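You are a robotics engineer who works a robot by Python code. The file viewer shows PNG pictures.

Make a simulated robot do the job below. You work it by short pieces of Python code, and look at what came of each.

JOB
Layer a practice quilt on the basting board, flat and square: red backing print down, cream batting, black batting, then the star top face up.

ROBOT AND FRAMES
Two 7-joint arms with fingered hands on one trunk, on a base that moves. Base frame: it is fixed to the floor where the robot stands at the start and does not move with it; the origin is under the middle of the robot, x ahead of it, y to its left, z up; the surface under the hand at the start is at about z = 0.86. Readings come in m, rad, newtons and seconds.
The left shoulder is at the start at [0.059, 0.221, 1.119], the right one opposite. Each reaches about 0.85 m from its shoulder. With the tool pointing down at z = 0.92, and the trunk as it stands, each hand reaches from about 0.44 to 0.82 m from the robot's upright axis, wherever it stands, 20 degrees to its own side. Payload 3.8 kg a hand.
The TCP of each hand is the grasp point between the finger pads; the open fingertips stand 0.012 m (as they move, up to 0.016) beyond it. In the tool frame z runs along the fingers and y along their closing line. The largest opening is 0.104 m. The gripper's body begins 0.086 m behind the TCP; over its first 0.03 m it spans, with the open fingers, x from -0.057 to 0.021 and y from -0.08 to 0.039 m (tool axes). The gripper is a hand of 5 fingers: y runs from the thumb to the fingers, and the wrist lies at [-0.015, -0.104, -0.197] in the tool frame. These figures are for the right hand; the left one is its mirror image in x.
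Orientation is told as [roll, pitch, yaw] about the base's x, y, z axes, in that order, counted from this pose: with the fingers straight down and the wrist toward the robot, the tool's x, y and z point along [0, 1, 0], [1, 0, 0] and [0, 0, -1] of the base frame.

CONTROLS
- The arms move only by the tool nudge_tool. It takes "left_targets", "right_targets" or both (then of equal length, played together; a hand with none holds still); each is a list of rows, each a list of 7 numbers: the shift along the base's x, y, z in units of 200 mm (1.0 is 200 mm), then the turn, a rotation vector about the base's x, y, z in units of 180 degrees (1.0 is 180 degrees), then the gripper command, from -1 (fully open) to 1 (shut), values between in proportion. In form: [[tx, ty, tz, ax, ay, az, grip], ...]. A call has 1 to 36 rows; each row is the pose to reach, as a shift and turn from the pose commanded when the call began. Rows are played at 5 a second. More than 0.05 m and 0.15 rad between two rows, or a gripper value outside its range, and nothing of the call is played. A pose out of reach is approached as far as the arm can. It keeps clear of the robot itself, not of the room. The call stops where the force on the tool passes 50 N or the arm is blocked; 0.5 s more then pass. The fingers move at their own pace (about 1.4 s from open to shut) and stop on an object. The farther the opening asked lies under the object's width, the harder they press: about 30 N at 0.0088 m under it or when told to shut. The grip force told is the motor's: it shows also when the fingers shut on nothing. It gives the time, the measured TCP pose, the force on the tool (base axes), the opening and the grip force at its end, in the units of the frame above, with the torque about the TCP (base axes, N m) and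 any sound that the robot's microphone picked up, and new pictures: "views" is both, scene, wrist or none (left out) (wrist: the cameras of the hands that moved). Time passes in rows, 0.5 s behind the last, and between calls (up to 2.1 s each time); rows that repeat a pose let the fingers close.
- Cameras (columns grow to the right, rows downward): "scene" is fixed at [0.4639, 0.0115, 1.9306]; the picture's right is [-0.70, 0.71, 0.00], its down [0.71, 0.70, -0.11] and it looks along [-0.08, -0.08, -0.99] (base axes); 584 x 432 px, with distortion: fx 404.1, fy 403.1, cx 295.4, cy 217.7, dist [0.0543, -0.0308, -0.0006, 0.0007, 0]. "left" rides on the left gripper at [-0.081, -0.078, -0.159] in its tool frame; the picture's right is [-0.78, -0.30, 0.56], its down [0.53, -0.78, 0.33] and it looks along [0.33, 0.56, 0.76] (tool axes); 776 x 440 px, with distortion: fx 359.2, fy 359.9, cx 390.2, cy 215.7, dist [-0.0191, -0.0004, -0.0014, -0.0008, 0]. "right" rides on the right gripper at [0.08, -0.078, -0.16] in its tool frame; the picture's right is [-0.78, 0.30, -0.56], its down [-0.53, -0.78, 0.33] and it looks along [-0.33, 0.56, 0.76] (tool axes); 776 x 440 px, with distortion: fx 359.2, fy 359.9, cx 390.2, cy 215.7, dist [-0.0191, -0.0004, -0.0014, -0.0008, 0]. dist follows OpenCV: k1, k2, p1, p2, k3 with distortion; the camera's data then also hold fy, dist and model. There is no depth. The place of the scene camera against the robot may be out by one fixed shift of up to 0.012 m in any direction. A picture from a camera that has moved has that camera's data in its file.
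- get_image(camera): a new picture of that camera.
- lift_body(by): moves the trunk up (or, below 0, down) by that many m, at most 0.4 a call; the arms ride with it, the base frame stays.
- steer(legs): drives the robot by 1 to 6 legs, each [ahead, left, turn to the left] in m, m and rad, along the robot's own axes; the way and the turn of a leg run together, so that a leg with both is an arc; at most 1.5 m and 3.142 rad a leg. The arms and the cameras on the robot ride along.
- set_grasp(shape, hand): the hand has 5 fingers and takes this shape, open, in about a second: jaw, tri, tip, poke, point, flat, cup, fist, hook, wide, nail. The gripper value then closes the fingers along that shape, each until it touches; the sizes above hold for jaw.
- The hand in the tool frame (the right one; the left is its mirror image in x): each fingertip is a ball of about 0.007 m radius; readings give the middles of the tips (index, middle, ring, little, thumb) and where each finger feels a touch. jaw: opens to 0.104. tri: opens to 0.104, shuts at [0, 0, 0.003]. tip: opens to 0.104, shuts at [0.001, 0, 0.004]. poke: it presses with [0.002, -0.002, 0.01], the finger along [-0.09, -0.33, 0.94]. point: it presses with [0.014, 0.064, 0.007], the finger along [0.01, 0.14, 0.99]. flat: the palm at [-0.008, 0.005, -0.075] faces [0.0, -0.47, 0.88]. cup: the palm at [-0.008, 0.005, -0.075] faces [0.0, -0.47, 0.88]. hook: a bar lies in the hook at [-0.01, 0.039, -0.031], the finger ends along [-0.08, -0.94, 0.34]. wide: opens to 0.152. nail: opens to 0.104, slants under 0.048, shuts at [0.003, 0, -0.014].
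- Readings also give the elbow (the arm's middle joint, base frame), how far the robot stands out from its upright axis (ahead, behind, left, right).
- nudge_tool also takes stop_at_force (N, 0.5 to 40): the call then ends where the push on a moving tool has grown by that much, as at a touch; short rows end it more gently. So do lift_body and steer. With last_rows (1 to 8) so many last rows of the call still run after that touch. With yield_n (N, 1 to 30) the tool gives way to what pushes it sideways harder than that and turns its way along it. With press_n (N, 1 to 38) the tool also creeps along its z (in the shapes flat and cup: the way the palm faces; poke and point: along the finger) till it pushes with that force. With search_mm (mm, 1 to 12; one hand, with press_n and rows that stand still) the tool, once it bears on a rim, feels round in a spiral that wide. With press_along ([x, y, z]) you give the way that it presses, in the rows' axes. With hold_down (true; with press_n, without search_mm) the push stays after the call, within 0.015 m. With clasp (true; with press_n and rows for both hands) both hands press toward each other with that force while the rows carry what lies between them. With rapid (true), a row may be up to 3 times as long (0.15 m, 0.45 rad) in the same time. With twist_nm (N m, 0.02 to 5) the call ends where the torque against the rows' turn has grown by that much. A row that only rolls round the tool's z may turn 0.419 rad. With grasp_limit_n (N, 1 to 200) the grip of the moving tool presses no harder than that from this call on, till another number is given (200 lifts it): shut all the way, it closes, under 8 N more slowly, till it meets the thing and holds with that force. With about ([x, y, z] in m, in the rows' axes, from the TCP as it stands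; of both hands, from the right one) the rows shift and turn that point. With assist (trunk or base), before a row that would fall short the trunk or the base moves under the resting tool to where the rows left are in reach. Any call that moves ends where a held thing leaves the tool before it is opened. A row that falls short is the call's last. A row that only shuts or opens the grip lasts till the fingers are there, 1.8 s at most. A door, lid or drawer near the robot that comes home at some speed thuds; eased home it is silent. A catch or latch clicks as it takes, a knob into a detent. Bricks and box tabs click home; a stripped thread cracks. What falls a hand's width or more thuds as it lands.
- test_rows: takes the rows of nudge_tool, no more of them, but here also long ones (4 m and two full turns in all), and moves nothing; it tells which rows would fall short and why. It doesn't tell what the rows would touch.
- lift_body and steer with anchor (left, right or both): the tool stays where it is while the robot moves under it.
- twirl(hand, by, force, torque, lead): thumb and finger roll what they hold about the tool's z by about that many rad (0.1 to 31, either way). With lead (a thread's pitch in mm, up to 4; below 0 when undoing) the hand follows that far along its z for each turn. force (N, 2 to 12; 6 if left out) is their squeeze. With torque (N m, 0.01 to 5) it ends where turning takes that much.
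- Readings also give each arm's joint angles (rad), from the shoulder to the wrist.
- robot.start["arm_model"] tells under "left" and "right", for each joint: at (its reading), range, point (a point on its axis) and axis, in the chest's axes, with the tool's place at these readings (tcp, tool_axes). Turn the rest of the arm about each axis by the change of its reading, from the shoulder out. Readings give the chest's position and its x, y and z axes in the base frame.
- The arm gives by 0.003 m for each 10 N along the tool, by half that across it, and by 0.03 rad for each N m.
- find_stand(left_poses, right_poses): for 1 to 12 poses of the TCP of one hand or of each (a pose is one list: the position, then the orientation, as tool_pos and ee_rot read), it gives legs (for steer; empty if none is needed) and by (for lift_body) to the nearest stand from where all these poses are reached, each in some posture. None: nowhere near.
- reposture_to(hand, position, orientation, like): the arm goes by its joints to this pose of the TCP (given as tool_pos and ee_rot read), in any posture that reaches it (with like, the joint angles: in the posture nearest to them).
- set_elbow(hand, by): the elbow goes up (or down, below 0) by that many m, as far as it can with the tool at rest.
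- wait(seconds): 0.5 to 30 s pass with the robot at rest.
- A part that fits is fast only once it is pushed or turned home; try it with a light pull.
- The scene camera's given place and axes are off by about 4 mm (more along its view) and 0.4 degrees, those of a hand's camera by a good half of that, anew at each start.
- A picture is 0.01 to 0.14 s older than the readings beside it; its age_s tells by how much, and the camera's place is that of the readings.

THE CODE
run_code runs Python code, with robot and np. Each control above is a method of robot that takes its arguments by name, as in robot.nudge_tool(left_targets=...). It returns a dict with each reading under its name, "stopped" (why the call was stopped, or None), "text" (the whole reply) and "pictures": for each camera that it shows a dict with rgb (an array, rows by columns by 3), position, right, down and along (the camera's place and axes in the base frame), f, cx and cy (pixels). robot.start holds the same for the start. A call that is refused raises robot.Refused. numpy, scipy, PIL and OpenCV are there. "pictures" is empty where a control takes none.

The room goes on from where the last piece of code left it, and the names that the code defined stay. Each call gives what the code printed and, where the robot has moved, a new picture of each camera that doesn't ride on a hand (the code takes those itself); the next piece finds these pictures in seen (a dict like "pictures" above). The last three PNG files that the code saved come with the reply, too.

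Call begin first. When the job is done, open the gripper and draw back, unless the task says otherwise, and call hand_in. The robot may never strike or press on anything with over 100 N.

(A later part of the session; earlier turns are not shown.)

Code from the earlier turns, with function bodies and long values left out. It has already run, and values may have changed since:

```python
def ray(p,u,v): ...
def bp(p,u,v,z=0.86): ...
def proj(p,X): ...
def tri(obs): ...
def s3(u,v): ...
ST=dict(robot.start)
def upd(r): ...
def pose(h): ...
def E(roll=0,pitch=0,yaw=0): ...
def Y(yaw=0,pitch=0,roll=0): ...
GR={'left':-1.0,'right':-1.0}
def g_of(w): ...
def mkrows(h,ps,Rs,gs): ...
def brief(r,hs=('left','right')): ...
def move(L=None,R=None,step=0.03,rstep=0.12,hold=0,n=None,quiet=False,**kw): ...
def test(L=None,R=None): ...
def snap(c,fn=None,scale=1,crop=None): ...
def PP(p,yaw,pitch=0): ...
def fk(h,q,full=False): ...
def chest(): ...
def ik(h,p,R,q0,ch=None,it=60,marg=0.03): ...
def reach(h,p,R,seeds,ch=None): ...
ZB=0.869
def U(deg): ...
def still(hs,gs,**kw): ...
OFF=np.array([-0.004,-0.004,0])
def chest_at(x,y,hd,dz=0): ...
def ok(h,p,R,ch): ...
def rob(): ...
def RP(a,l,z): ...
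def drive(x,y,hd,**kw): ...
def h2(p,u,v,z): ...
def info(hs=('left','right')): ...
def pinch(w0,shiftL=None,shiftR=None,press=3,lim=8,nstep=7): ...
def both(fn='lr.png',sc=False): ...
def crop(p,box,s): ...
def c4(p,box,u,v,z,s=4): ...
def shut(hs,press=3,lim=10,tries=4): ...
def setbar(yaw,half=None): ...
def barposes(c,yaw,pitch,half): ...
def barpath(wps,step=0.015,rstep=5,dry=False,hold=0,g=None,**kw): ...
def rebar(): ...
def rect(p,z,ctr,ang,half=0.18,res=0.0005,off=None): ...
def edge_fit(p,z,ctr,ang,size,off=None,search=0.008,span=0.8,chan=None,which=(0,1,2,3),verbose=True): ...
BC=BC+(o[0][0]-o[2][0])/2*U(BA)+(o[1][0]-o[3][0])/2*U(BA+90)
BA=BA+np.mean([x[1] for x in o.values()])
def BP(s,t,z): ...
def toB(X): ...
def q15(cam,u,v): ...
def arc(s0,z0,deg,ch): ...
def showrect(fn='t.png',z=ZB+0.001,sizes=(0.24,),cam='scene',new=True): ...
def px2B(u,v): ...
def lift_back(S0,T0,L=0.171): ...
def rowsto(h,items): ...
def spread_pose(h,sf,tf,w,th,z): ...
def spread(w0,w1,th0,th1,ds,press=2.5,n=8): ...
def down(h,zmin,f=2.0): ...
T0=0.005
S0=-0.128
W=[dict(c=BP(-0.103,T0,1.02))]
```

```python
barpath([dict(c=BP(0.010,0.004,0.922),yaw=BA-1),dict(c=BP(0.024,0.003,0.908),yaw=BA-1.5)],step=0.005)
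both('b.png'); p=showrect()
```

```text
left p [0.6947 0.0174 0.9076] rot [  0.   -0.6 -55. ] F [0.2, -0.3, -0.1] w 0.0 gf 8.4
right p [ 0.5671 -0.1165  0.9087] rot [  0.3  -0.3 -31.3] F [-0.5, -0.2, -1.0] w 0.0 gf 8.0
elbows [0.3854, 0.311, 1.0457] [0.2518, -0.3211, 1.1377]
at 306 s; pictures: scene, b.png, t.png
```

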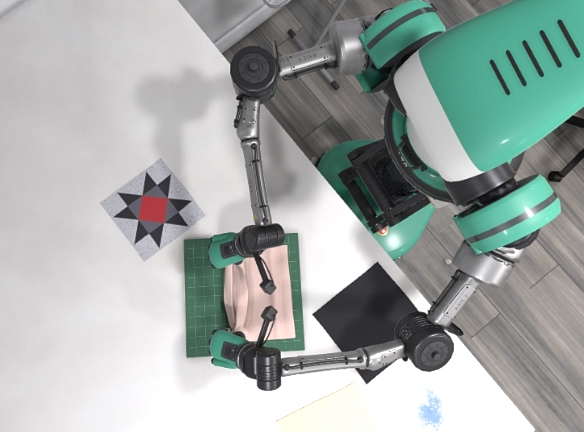

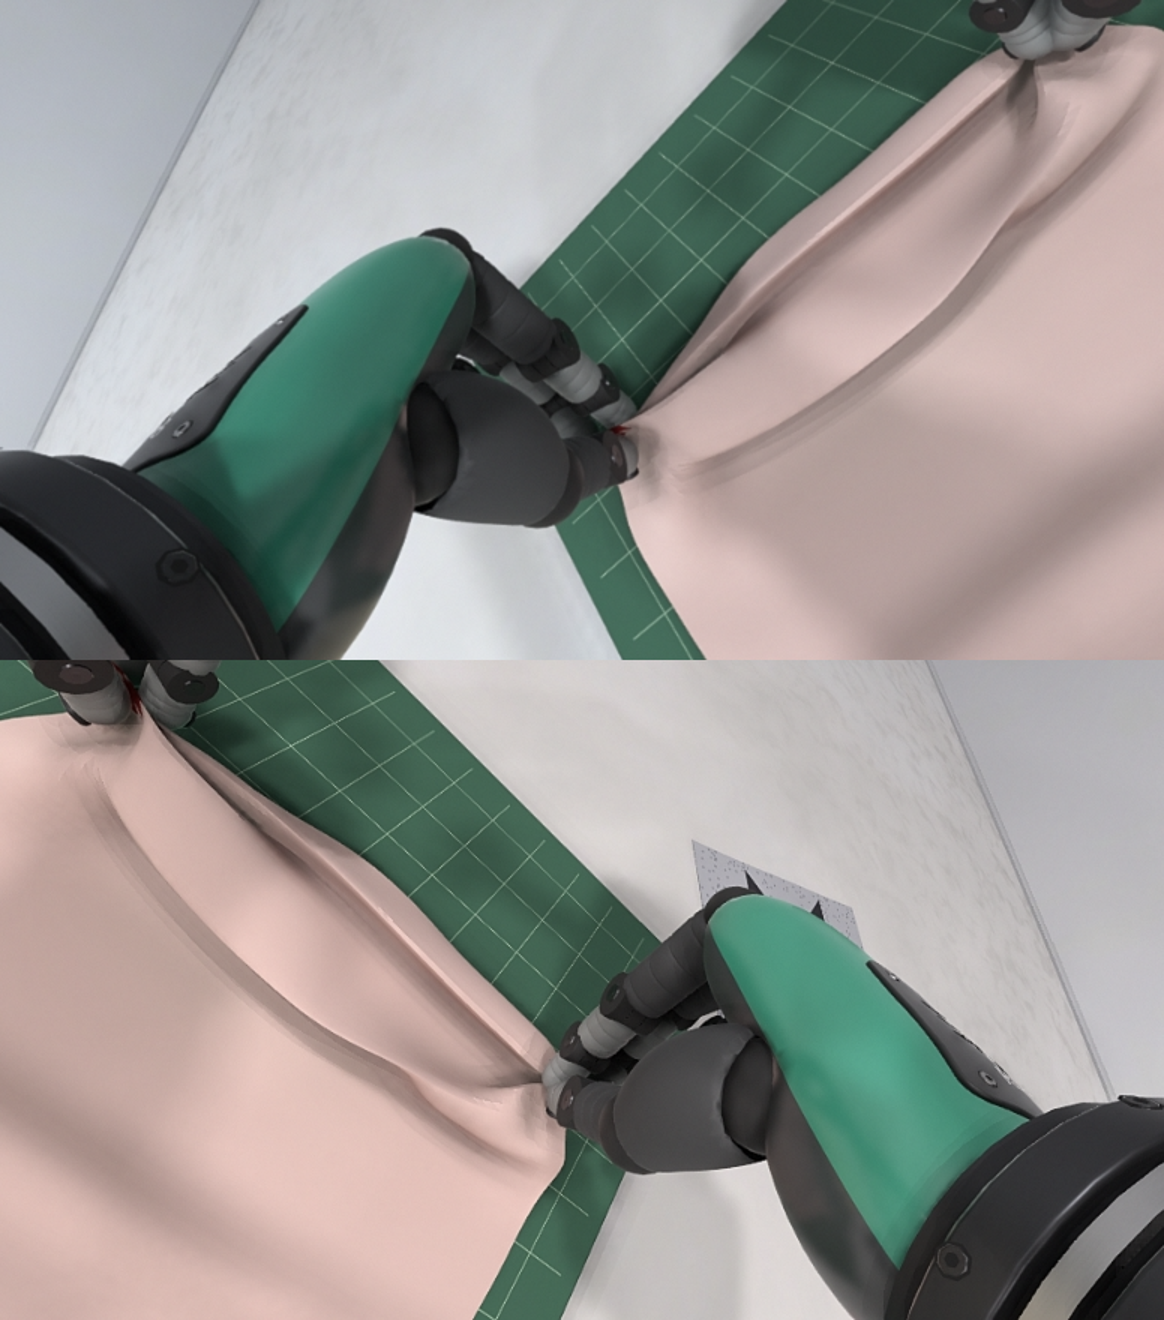

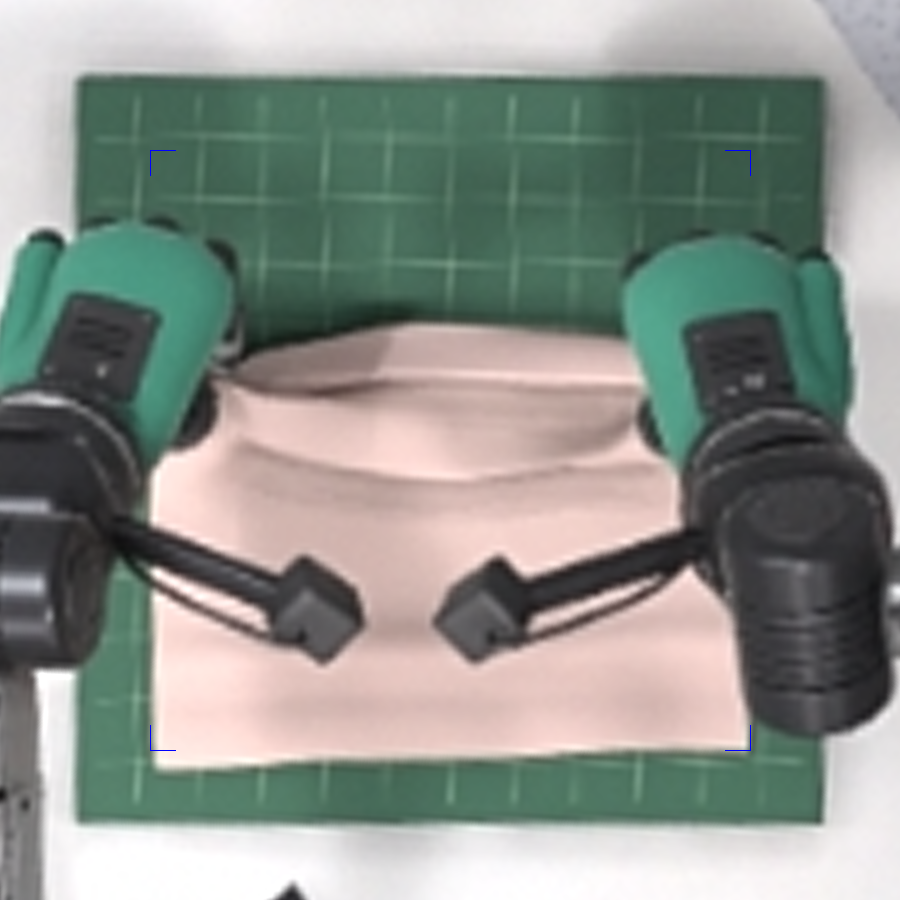

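```python
barpath([dict(c=BP(0.036,0.003,0.903),yaw=BA-2)],step=0.004)
p=showrect('a.png'); o=edge_fit(p,ZB+.001,BC,BA,0.24,off=OFF,search=0.014,which=(2,))
both('b.png')
```

```text
left p [0.7001 0.011  0.9038] rot [  0.3  -0.4 -55.5] F [0.2, 0.4, -0.7] w 0.0 gf 7.6
right p [ 0.5739 -0.1221  0.903 ] rot [ -0.1   0.3 -31.7] F [1.2, 0.3, 0.4] w 0.0 gf 8.5
elbows [0.3856, 0.2972, 1.047] [0.2539, -0.3168, 1.1335]
near dist 0.1223 tilt 1.31 sd 0.0006 n 39
at 308 s; pictures: scene, a.png, b.png
```

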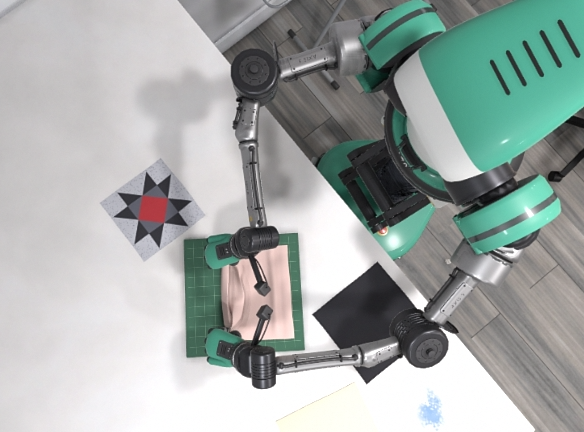

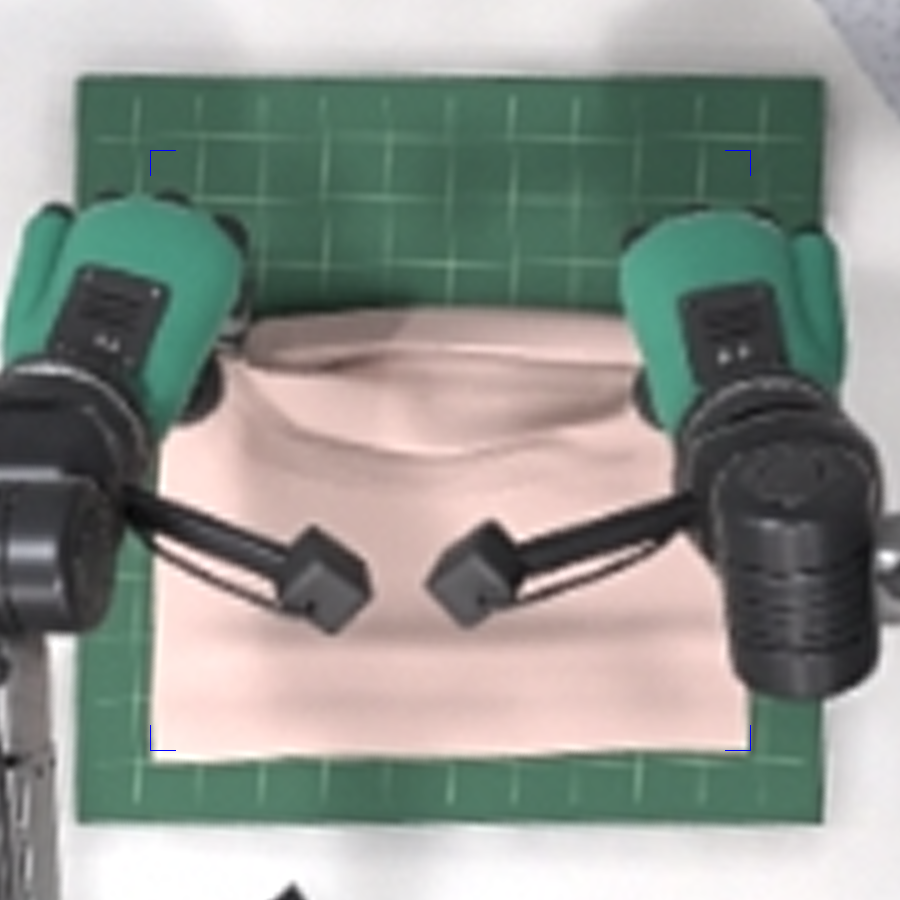

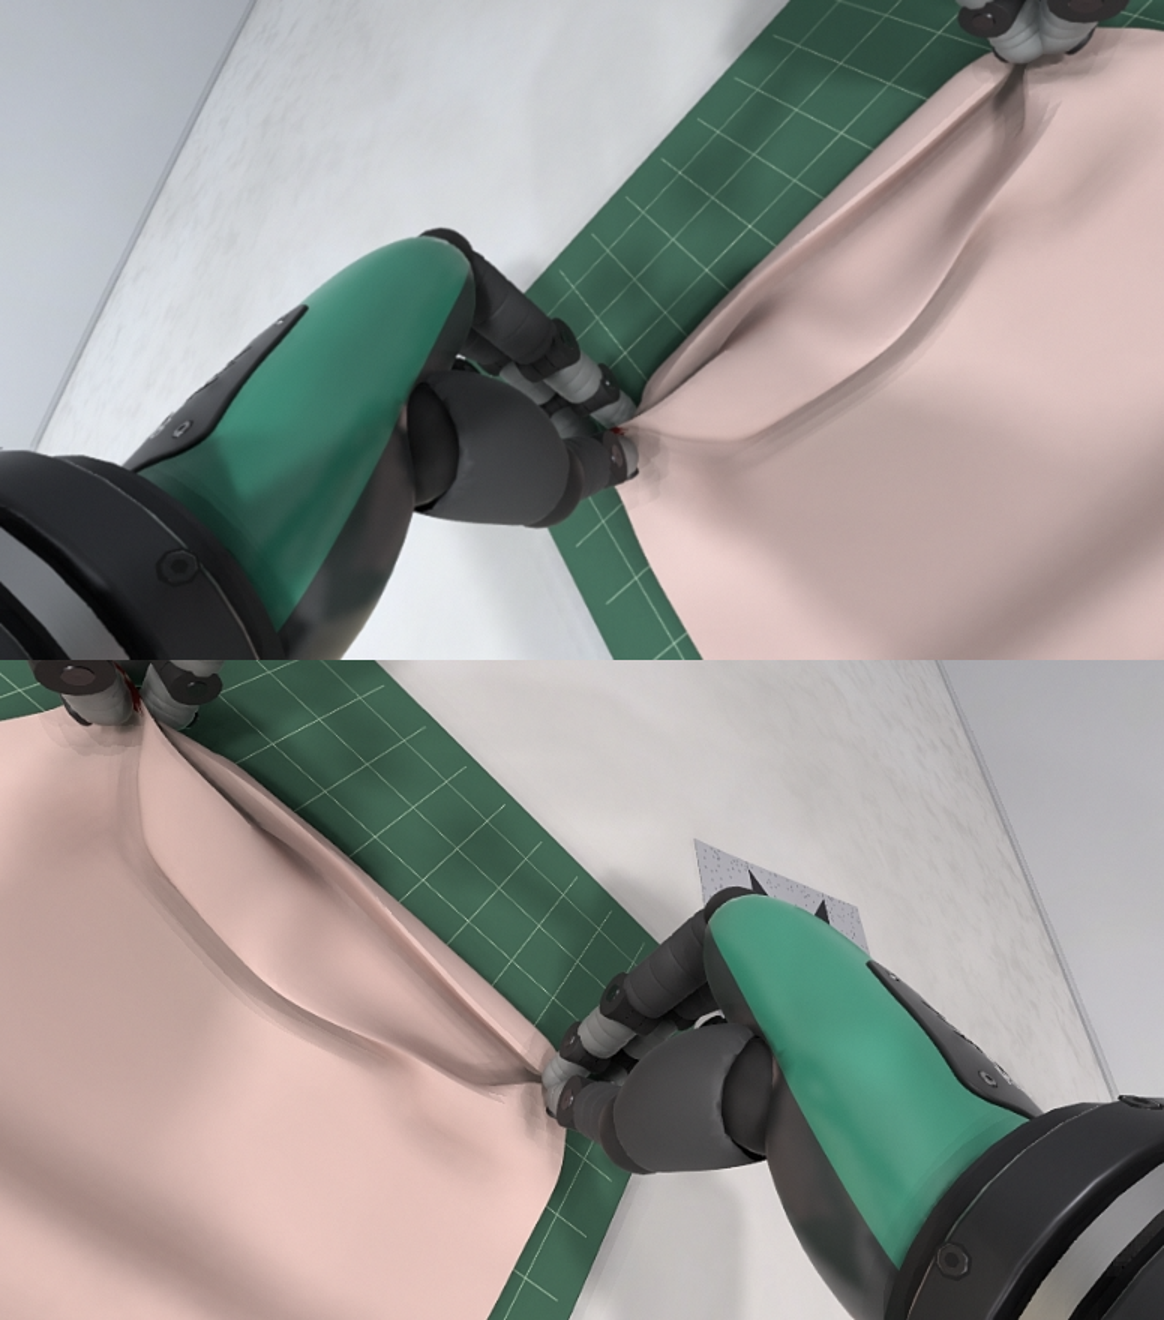

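```python
barpath([dict(c=BP(0.040,0.003,0.887),yaw=BA-1.5)],step=0.004)
both('a.png')
GR['left']=GR['right']=g_of(0.07)
barpath([dict(c=BP(0.070,0.003,0.886))],step=0.0075,hold=2)
both('b.png')
barpath([dict(c=BP(0.070,0.003,0.93)),dict(c=BP(-0.1,0.003,1.0),half=0.2,pitch=-10)],step=0.015)
p=showrect(); o=edge_fit(p,ZB+.001,BC,BA,0.24,off=OFF,search=0.014)
```

```text
left p [0.7034 0.0071 0.8861] rot [  0.4  -0.3 -54.9] F [-0.5, -0.7, 0.3] w 0.0 gf 7.7
right p [ 0.5789 -0.127   0.888 ] rot [  0.3  -0.2 -31.9] F [0.6, -0.9, 0.9] w 0.0 gf 8.2
elbows [0.3876, 0.2899, 1.0419] [0.2529, -0.3175, 1.1241]
left p [ 0.7264 -0.0133  0.8869] rot [  0.3  -0.3 -54.9] F [0.3, -0.4, -0.2] w 0.0699 gf 0.0
right p [ 0.5994 -0.1455  0.8845] rot [  0.1  -0.1 -31.1] F [-0.3, 0.1, -0.5] w 0.068 gf 0.0
elbows [0.3947, 0.2499, 1.0575] [0.2521, -0.3152, 1.1278]
left p [0.6727 0.1782 0.9997] rot [  2.2 -10.2 -55.6] F [-0.2, -0.9, 0.4] w 0.0699 gf 0.1
right p [ 0.3995 -0.1106  0.9997] rot [ -2.3  -9.7 -31.2] F [0.8, -0.4, 0.1] w 0.068 gf 0.0
elbows [0.3258, 0.4384, 1.0654] [0.2051, -0.3674, 1.2047]
far dist 0.1248 tilt -0.16 sd 0.0021 n 40
left dist 0.1182 tilt -0.95 sd 0.0006 n 34
near dist 0.1165 tilt 0.15 sd 0.0006 n 41
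right dist 0.1161 tilt 1.96 sd 0.0016 n 33
 centre s 0.0041 t 0.0011  size 0.2412 x 0.2343  angle 0.25
at 315 s; pictures: scene, a.png, b.png, t.png
```

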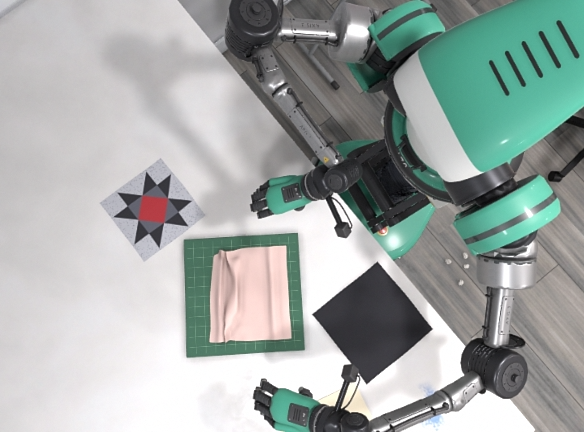

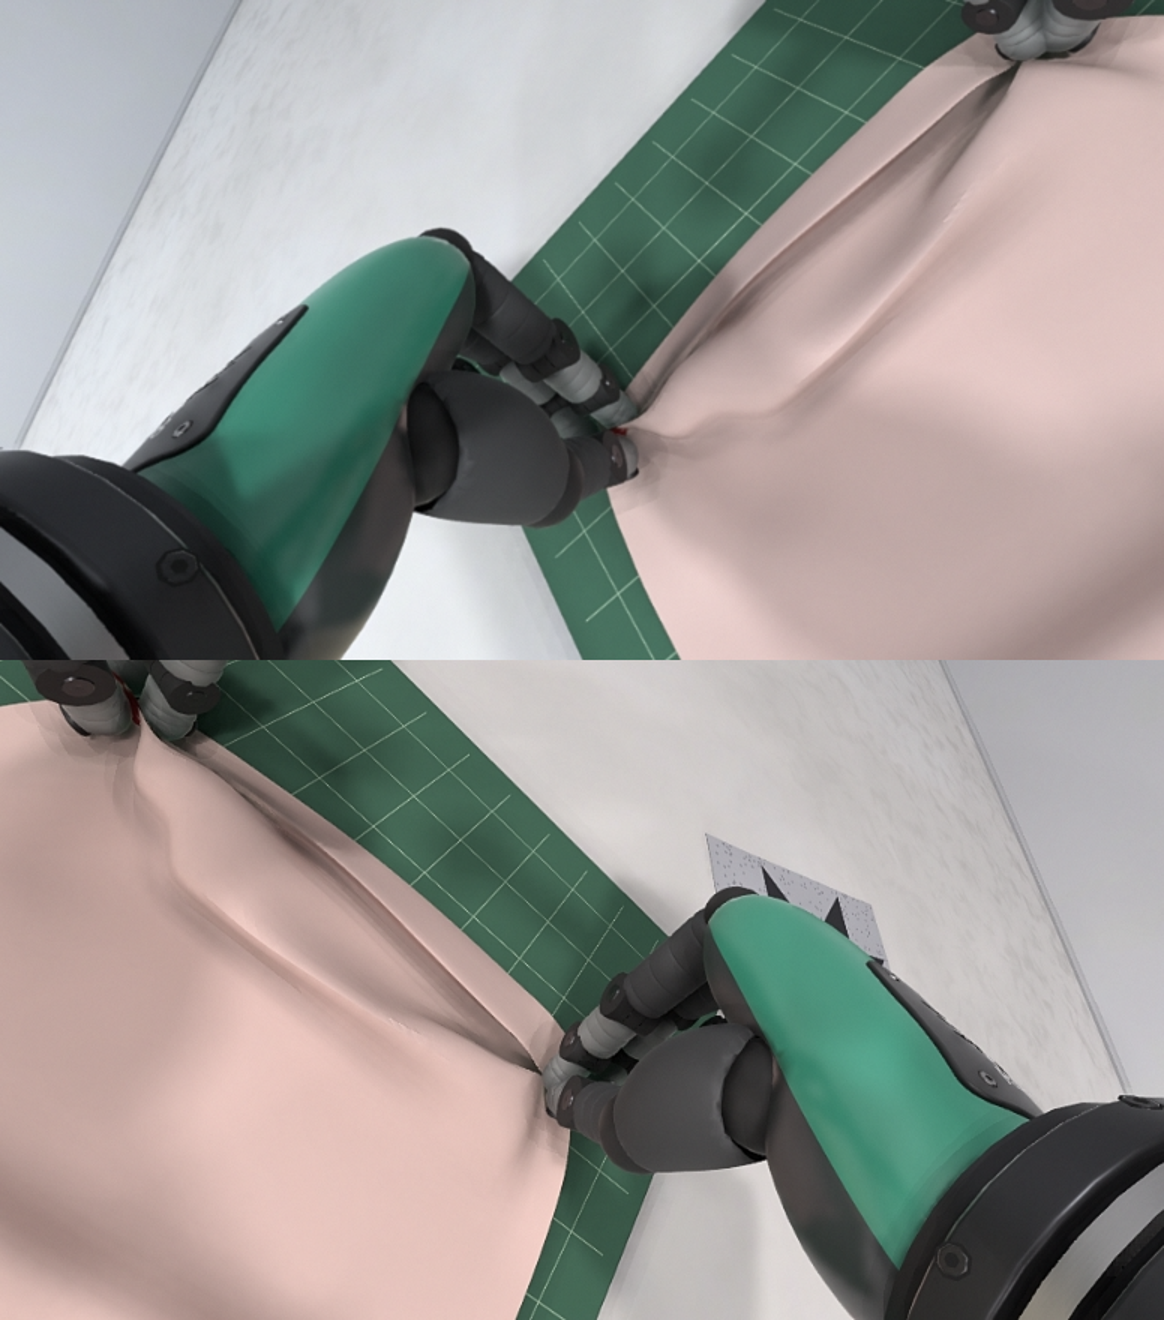

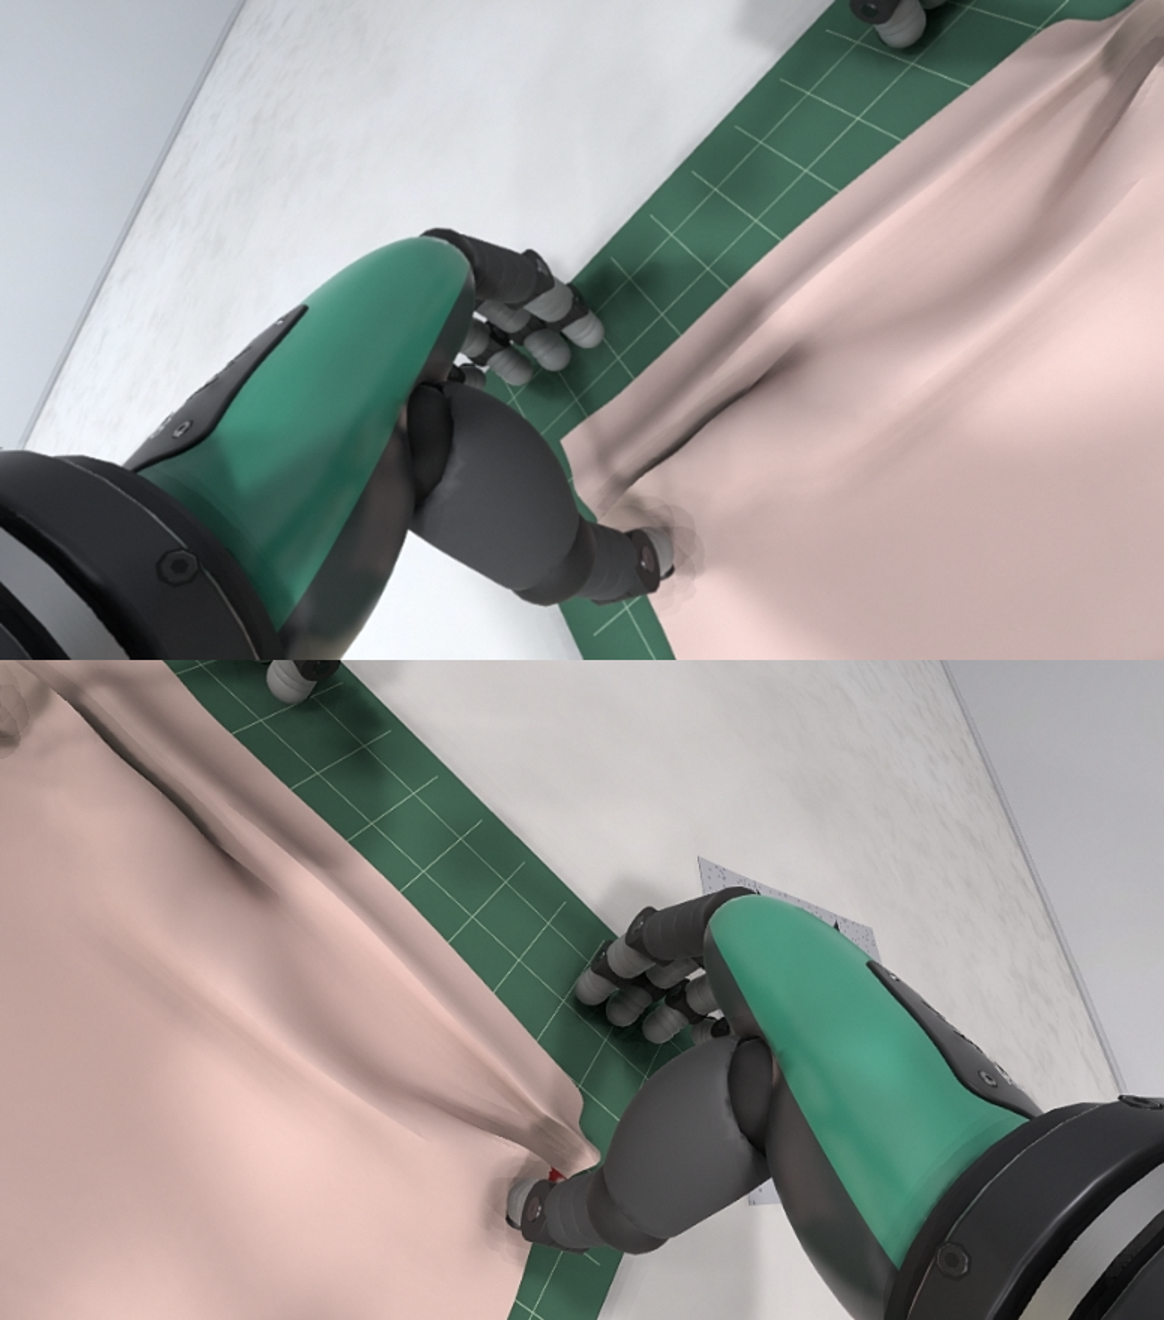

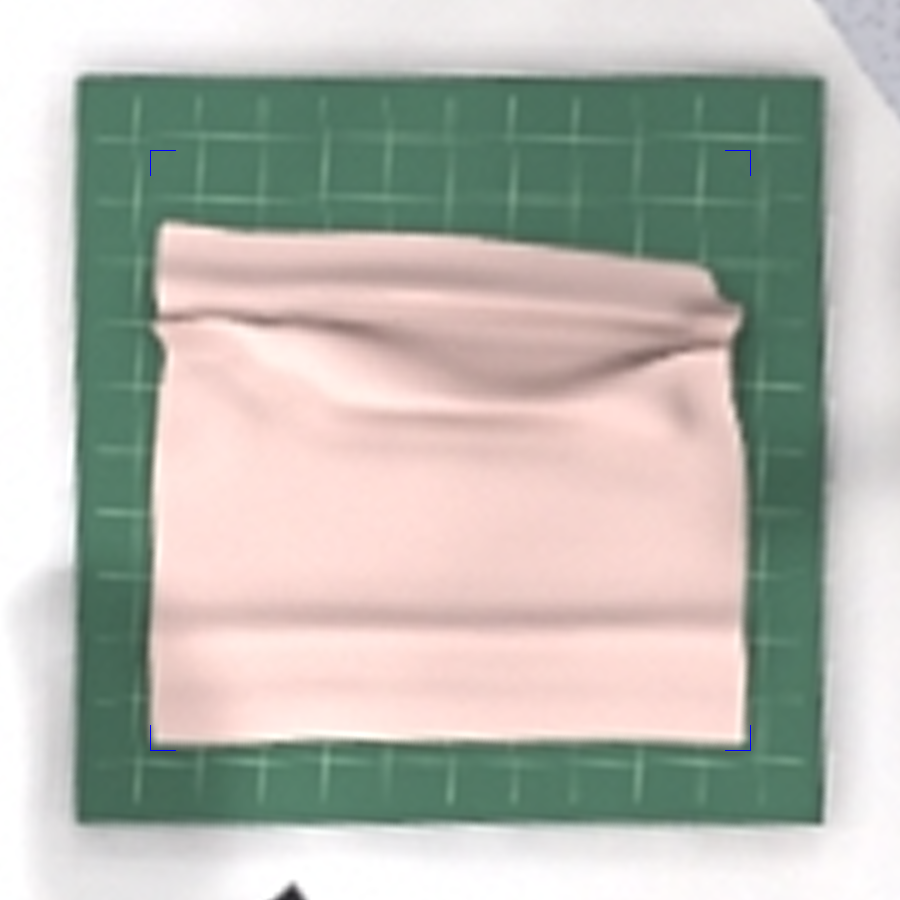

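```python
r=move(R=(BP(0.13,-0.17,0.98),Y(BA+55,-25),g_of(0.04)))
r=move(R=(BP(0.14,-0.16,0.92),Y(BA+62,-28)))
print(ST['right_elbow'])
snap('right','r.png',2);snap('left','l.png',2)
```

```text
right p [ 0.5919 -0.25    0.9807] rot [  0.5 -25.   13.3] F [-0.9, -1.2, -0.5] w 0.0393 gf 0.1
right p [ 0.6076 -0.2486  0.9207] rot [ -0.4 -28.2  20.3] F [0.0, -1.2, -0.5] w 0.0393 gf 0.0
[0.1407, -0.4326, 1.1345]
at 318 s; pictures: scene, r.png, l.png
```

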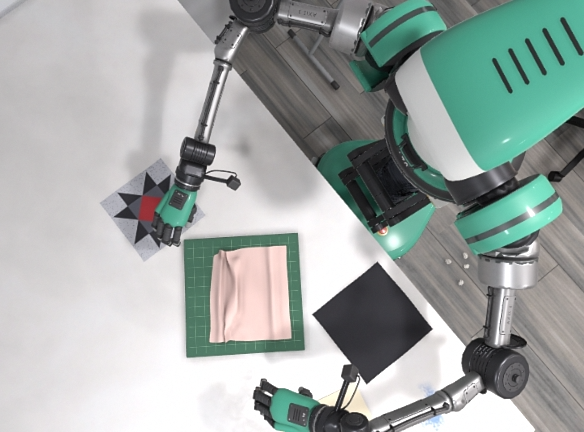

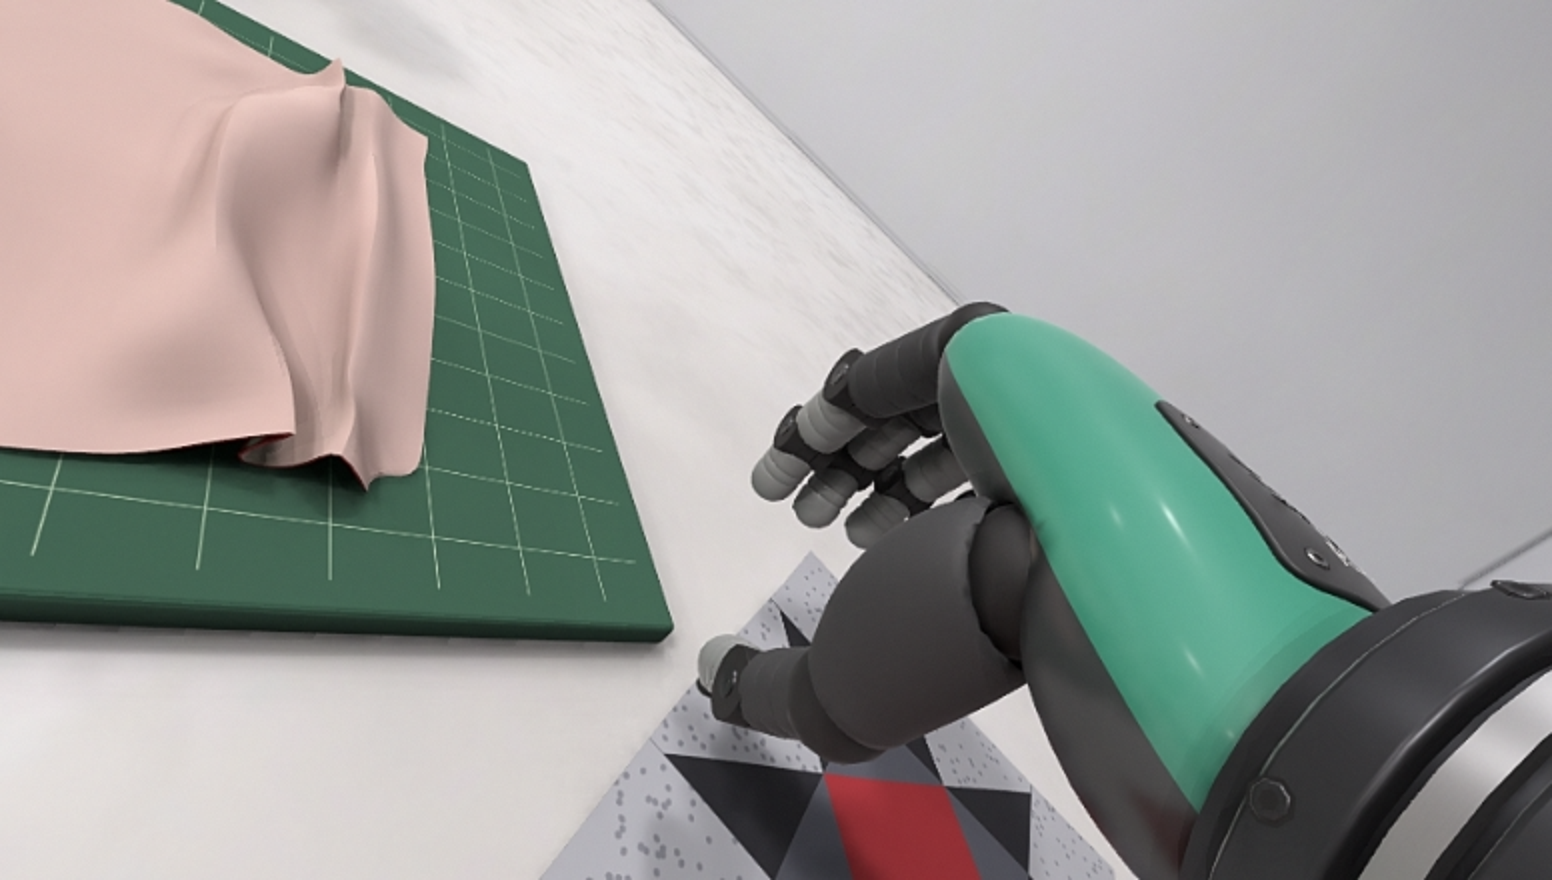

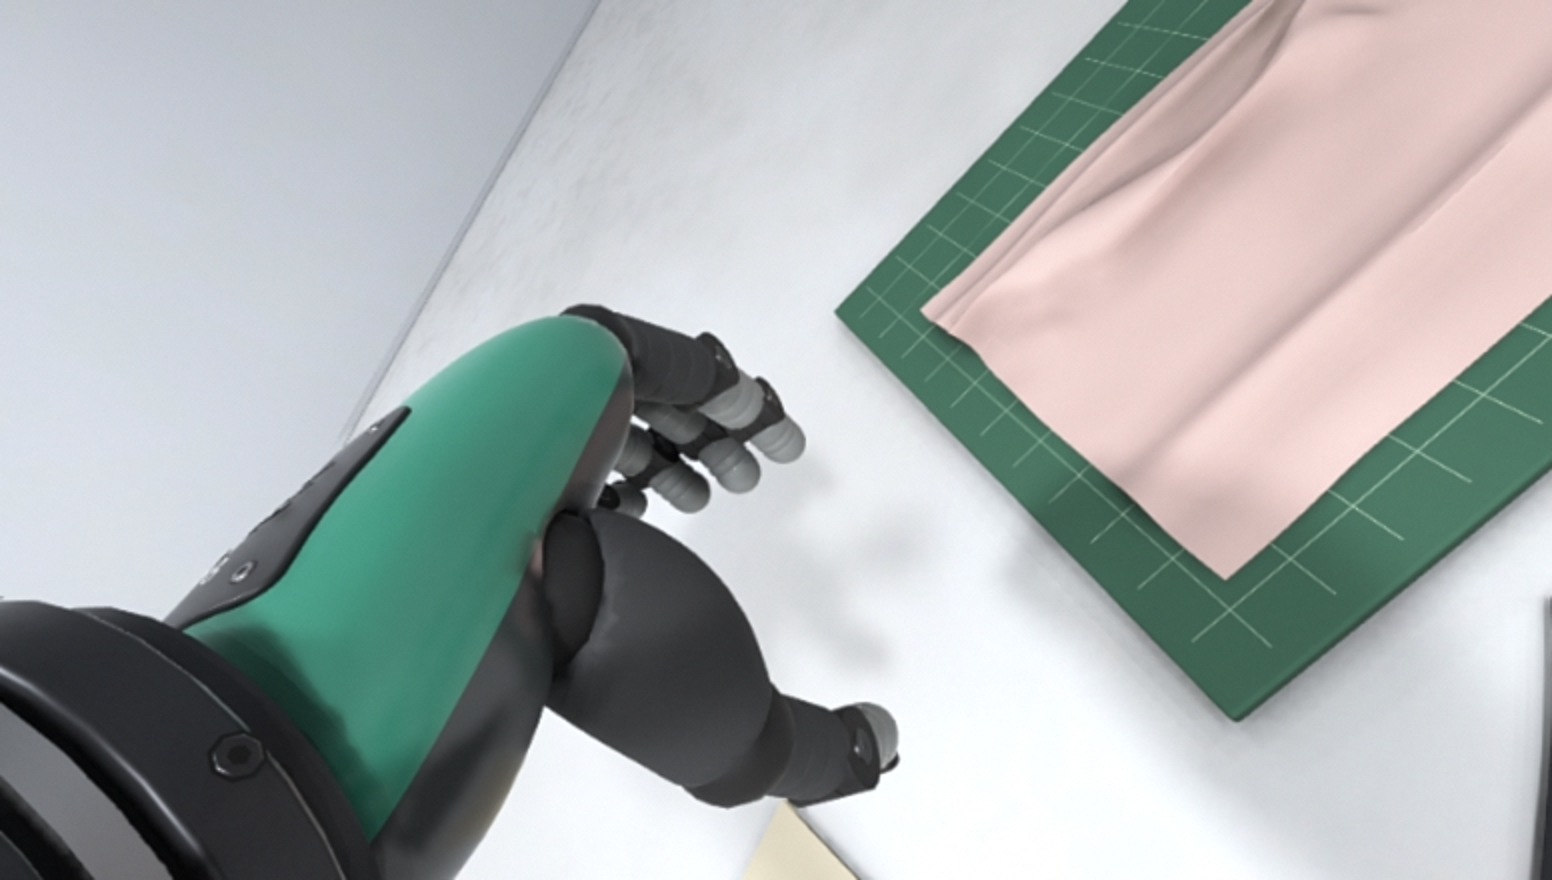

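```python
def spread_at(spec,z0,press=2.5,n=4,look=None):
    """spec: hand -> (s finger, t finger, w0, toe, w1, tcp shift ds, dt)"""
    k={'left':'L','right':'R'}
    P={h:spread_pose(h,v[0],v[1],v[2],v[3],z0+0.035) for h,v in spec.items()}
    move(**{k[h]:P[h] for h in spec},hold=1,quiet=True)
    P={h:spread_pose(h,v[0],v[1],v[2],v[3],z0+0.004) for h,v in spec.items()}
    move(**{k[h]:P[h] for h in spec},step=0.008,quiet=True)
    for h in spec: down(h,z0-0.005,2.0)
    if look: both(look)
    a_={}
    for h,v in spec.items():
        d=v[5]*U(BA)+v[6]*U(BA+90)
        a_[h+'_targets']=[list(d*min(1,i/n)/0.2)+[0,0,0,g_of(v[4])] for i in range(1,n+3)]; GR[h]=g_of(v[4])
    r=upd(robot.nudge_tool(**a_,press_n=press)); brief(r,spec.keys())
def up(hs=('left','right'),dz=0.04):
    move(**{('L' if h=='left' else 'R'):(pose(h)[0]+[0,0,dz],None) for h in hs},step=0.012,quiet=True)
def away():
    move(L=(BP(-0.10,0.2,1.0),Y(BA-12,-10)),R=(BP(-0.10,-0.2,1.0),Y(BA+12,-10)),quiet=True)
r=move(R=(BP(0.1,-0.15,0.96),Y(BA+30,-10)),quiet=True)
spread_at({'left':(0.083,0.099,0.048,7,0.086,0.017,0.002),'right':(0.065,-0.089,0.048,7,0.104,0.025,-0.006)},0.882,look='a.png')
both('b.png')
up(); away()
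p=showrect(); o=edge_fit(p,ZB+.001,BC,BA,0.24,off=OFF,search=0.014)
```

```text
STOPPED: stopped in row 6 (left hand): the force on the tool changed by as much as was asked; the commanded pose now lies on the row's line, as far along as the tool got
left p [0.7169 0.0068 0.8822] rot [  0.1  -0.1 -48.6] F [0.0, 0.9, -0.4] w 0.0471 gf 0.2
STOPPED: stopped in row 4 (right hand): the force on the tool changed by as much as was asked; the commanded pose now lies on the row's line, as far along as the tool got
right p [ 0.5735 -0.1293  0.8823] rot [  0.1   0.  -34.5] F [-0.1, -0.7, 1.3] w 0.0469 gf 0.0
left p [ 0.7307 -0.0027  0.8825] rot [  0.1  -0.1 -48.6] F [-0.6, 0.4, 1.8] w 0.0823 gf 2.8
right p [ 0.5882 -0.1524  0.8811] rot [  0.1  -0.5 -34.7] F [0.6, -0.4, 4.0] w 0.1039 gf 0.0
far dist 0.1178 tilt -2.49 sd 0.0008 n 35
left dist 0.1238 tilt -4.74 sd 0.0005 n 39
near dist 0.1088 tilt -5.31 sd 0.0006 n 29
right dist 0.1146 tilt -2.77 sd 0.0010 n 30
 centre s 0.0045 t 0.0046  size 0.2266 x 0.2384  angle -3.83
at 332 s; pictures: scene, a.png, b.png, t.png
```

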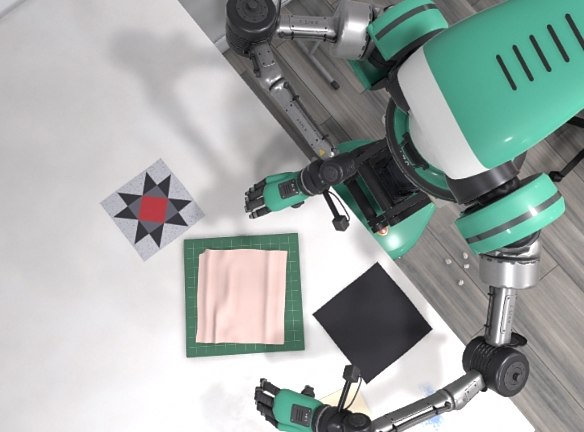

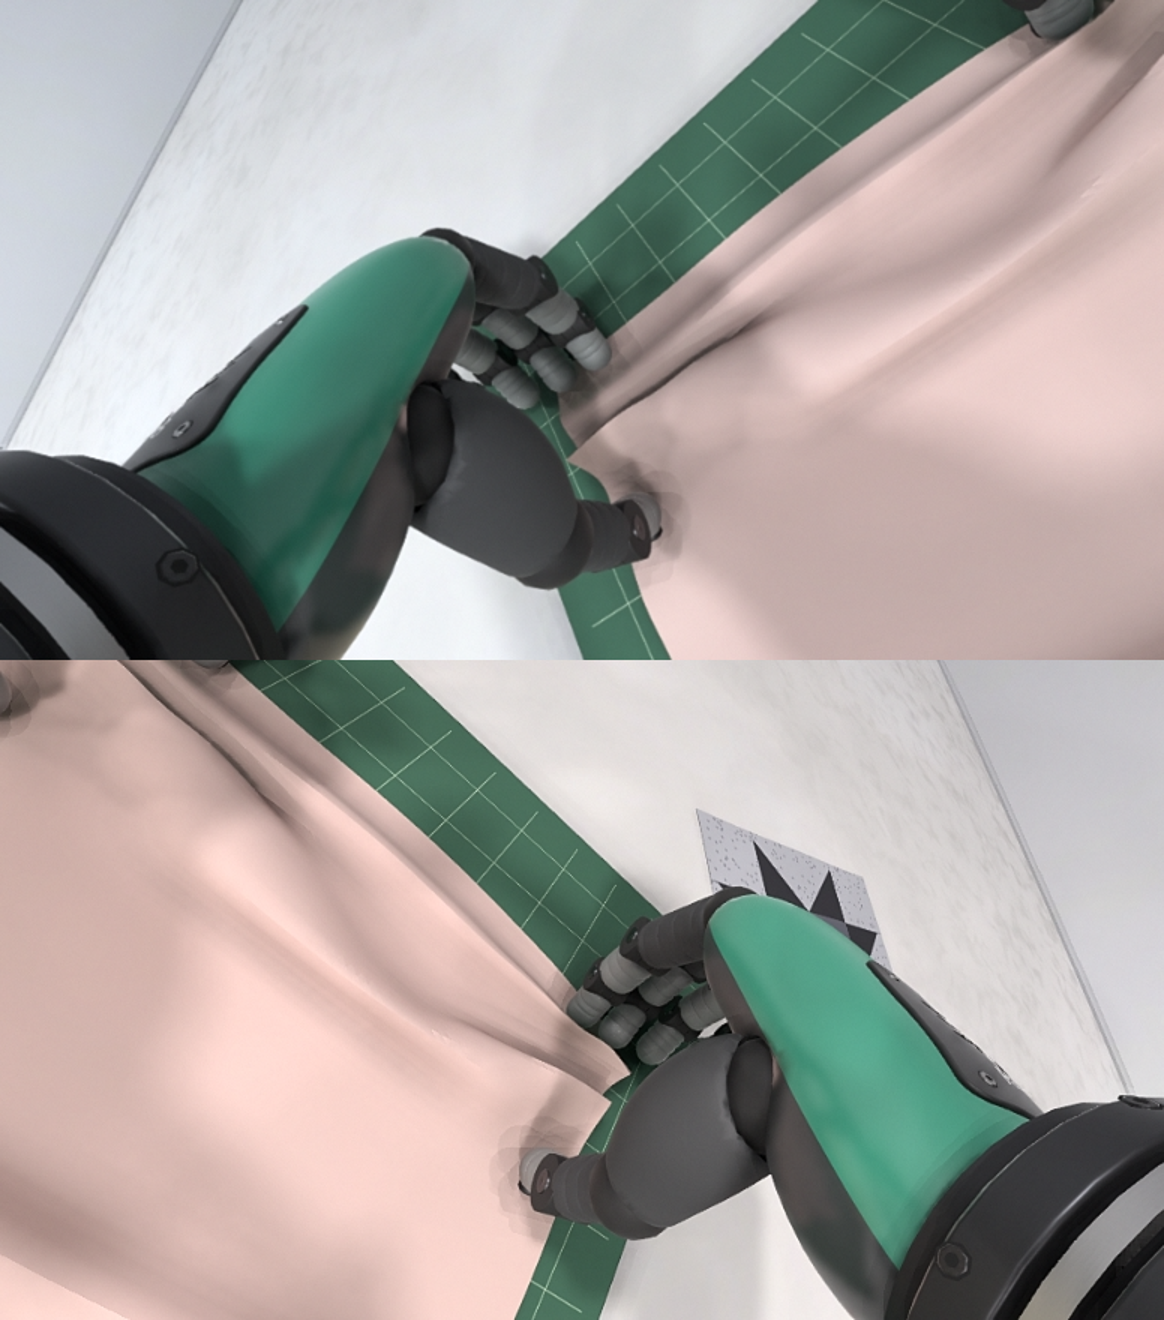

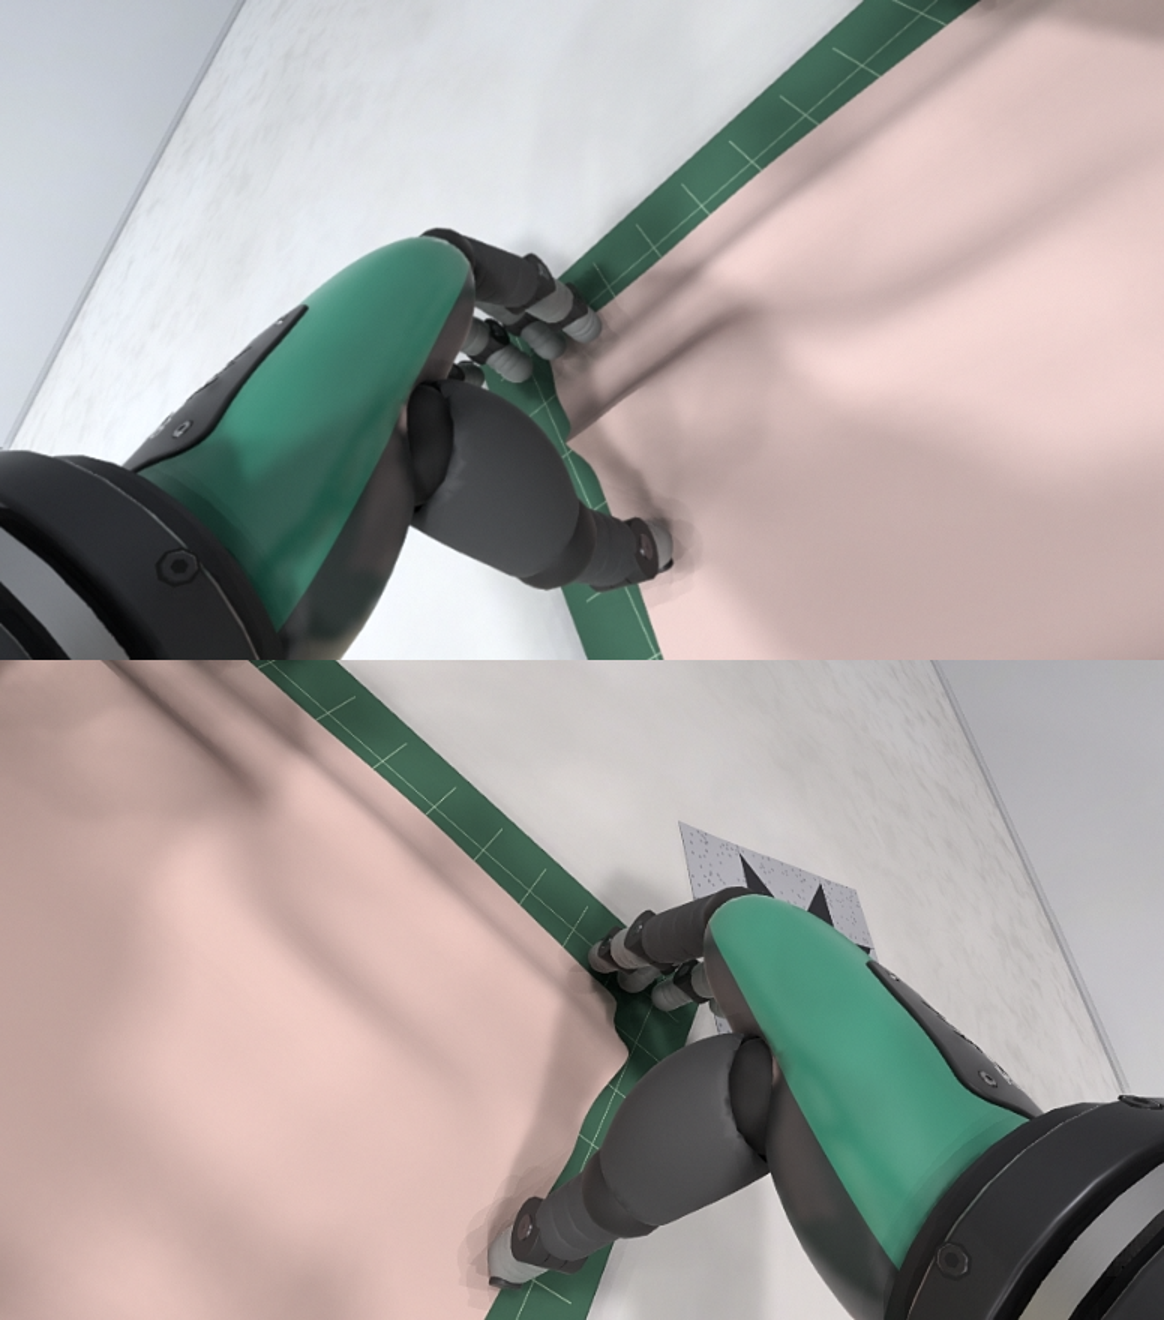

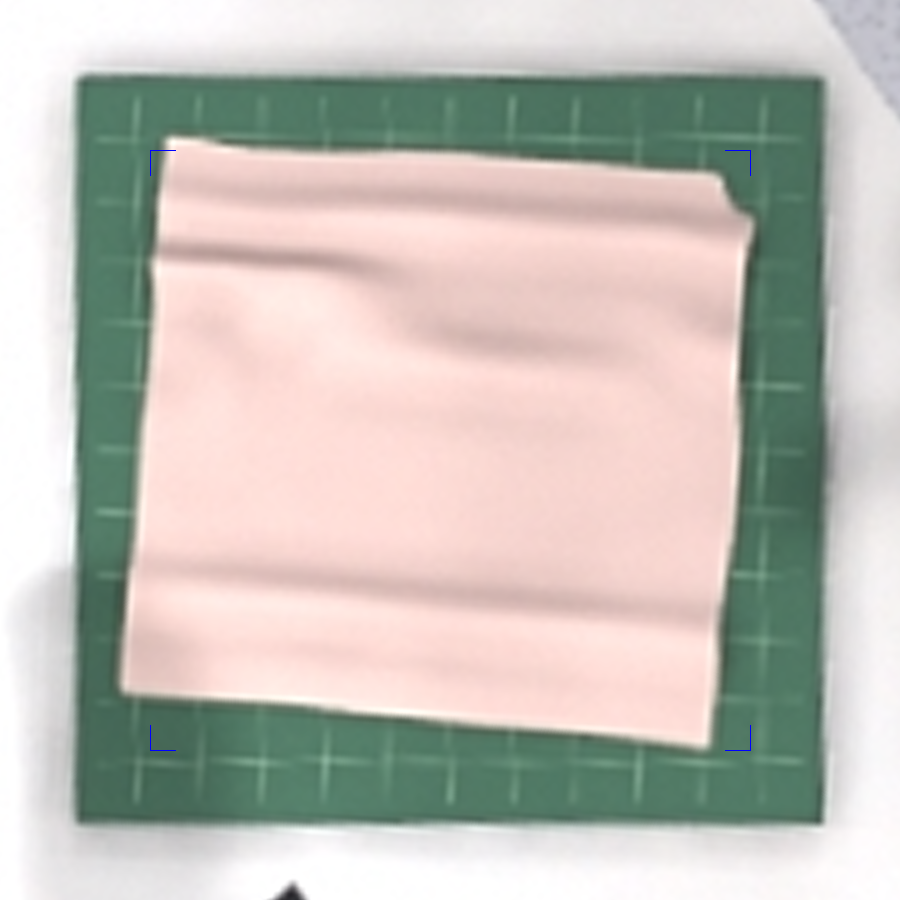

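```python
r=move(R=(BP(0.16,-0.17,0.98),Y(BA+55,-25),g_of(0.04)),quiet=True)
r=move(R=(BP(0.19,-0.15,0.915),Y(BA+75,-30)))
print(ST['right_elbow'])
snap('right','r.png',2);snap('right','a.png',5,crop=(100,130,330,300))
```

```text
right p [ 0.6505 -0.2734  0.913 ] rot [  0.3 -29.8  33.3] F [0.8, -1.2, 0.5] w 0.0391 gf 0.1
[0.1711, -0.3975, 1.0641]
at 337 s; pictures: scene, r.png, a.png
```

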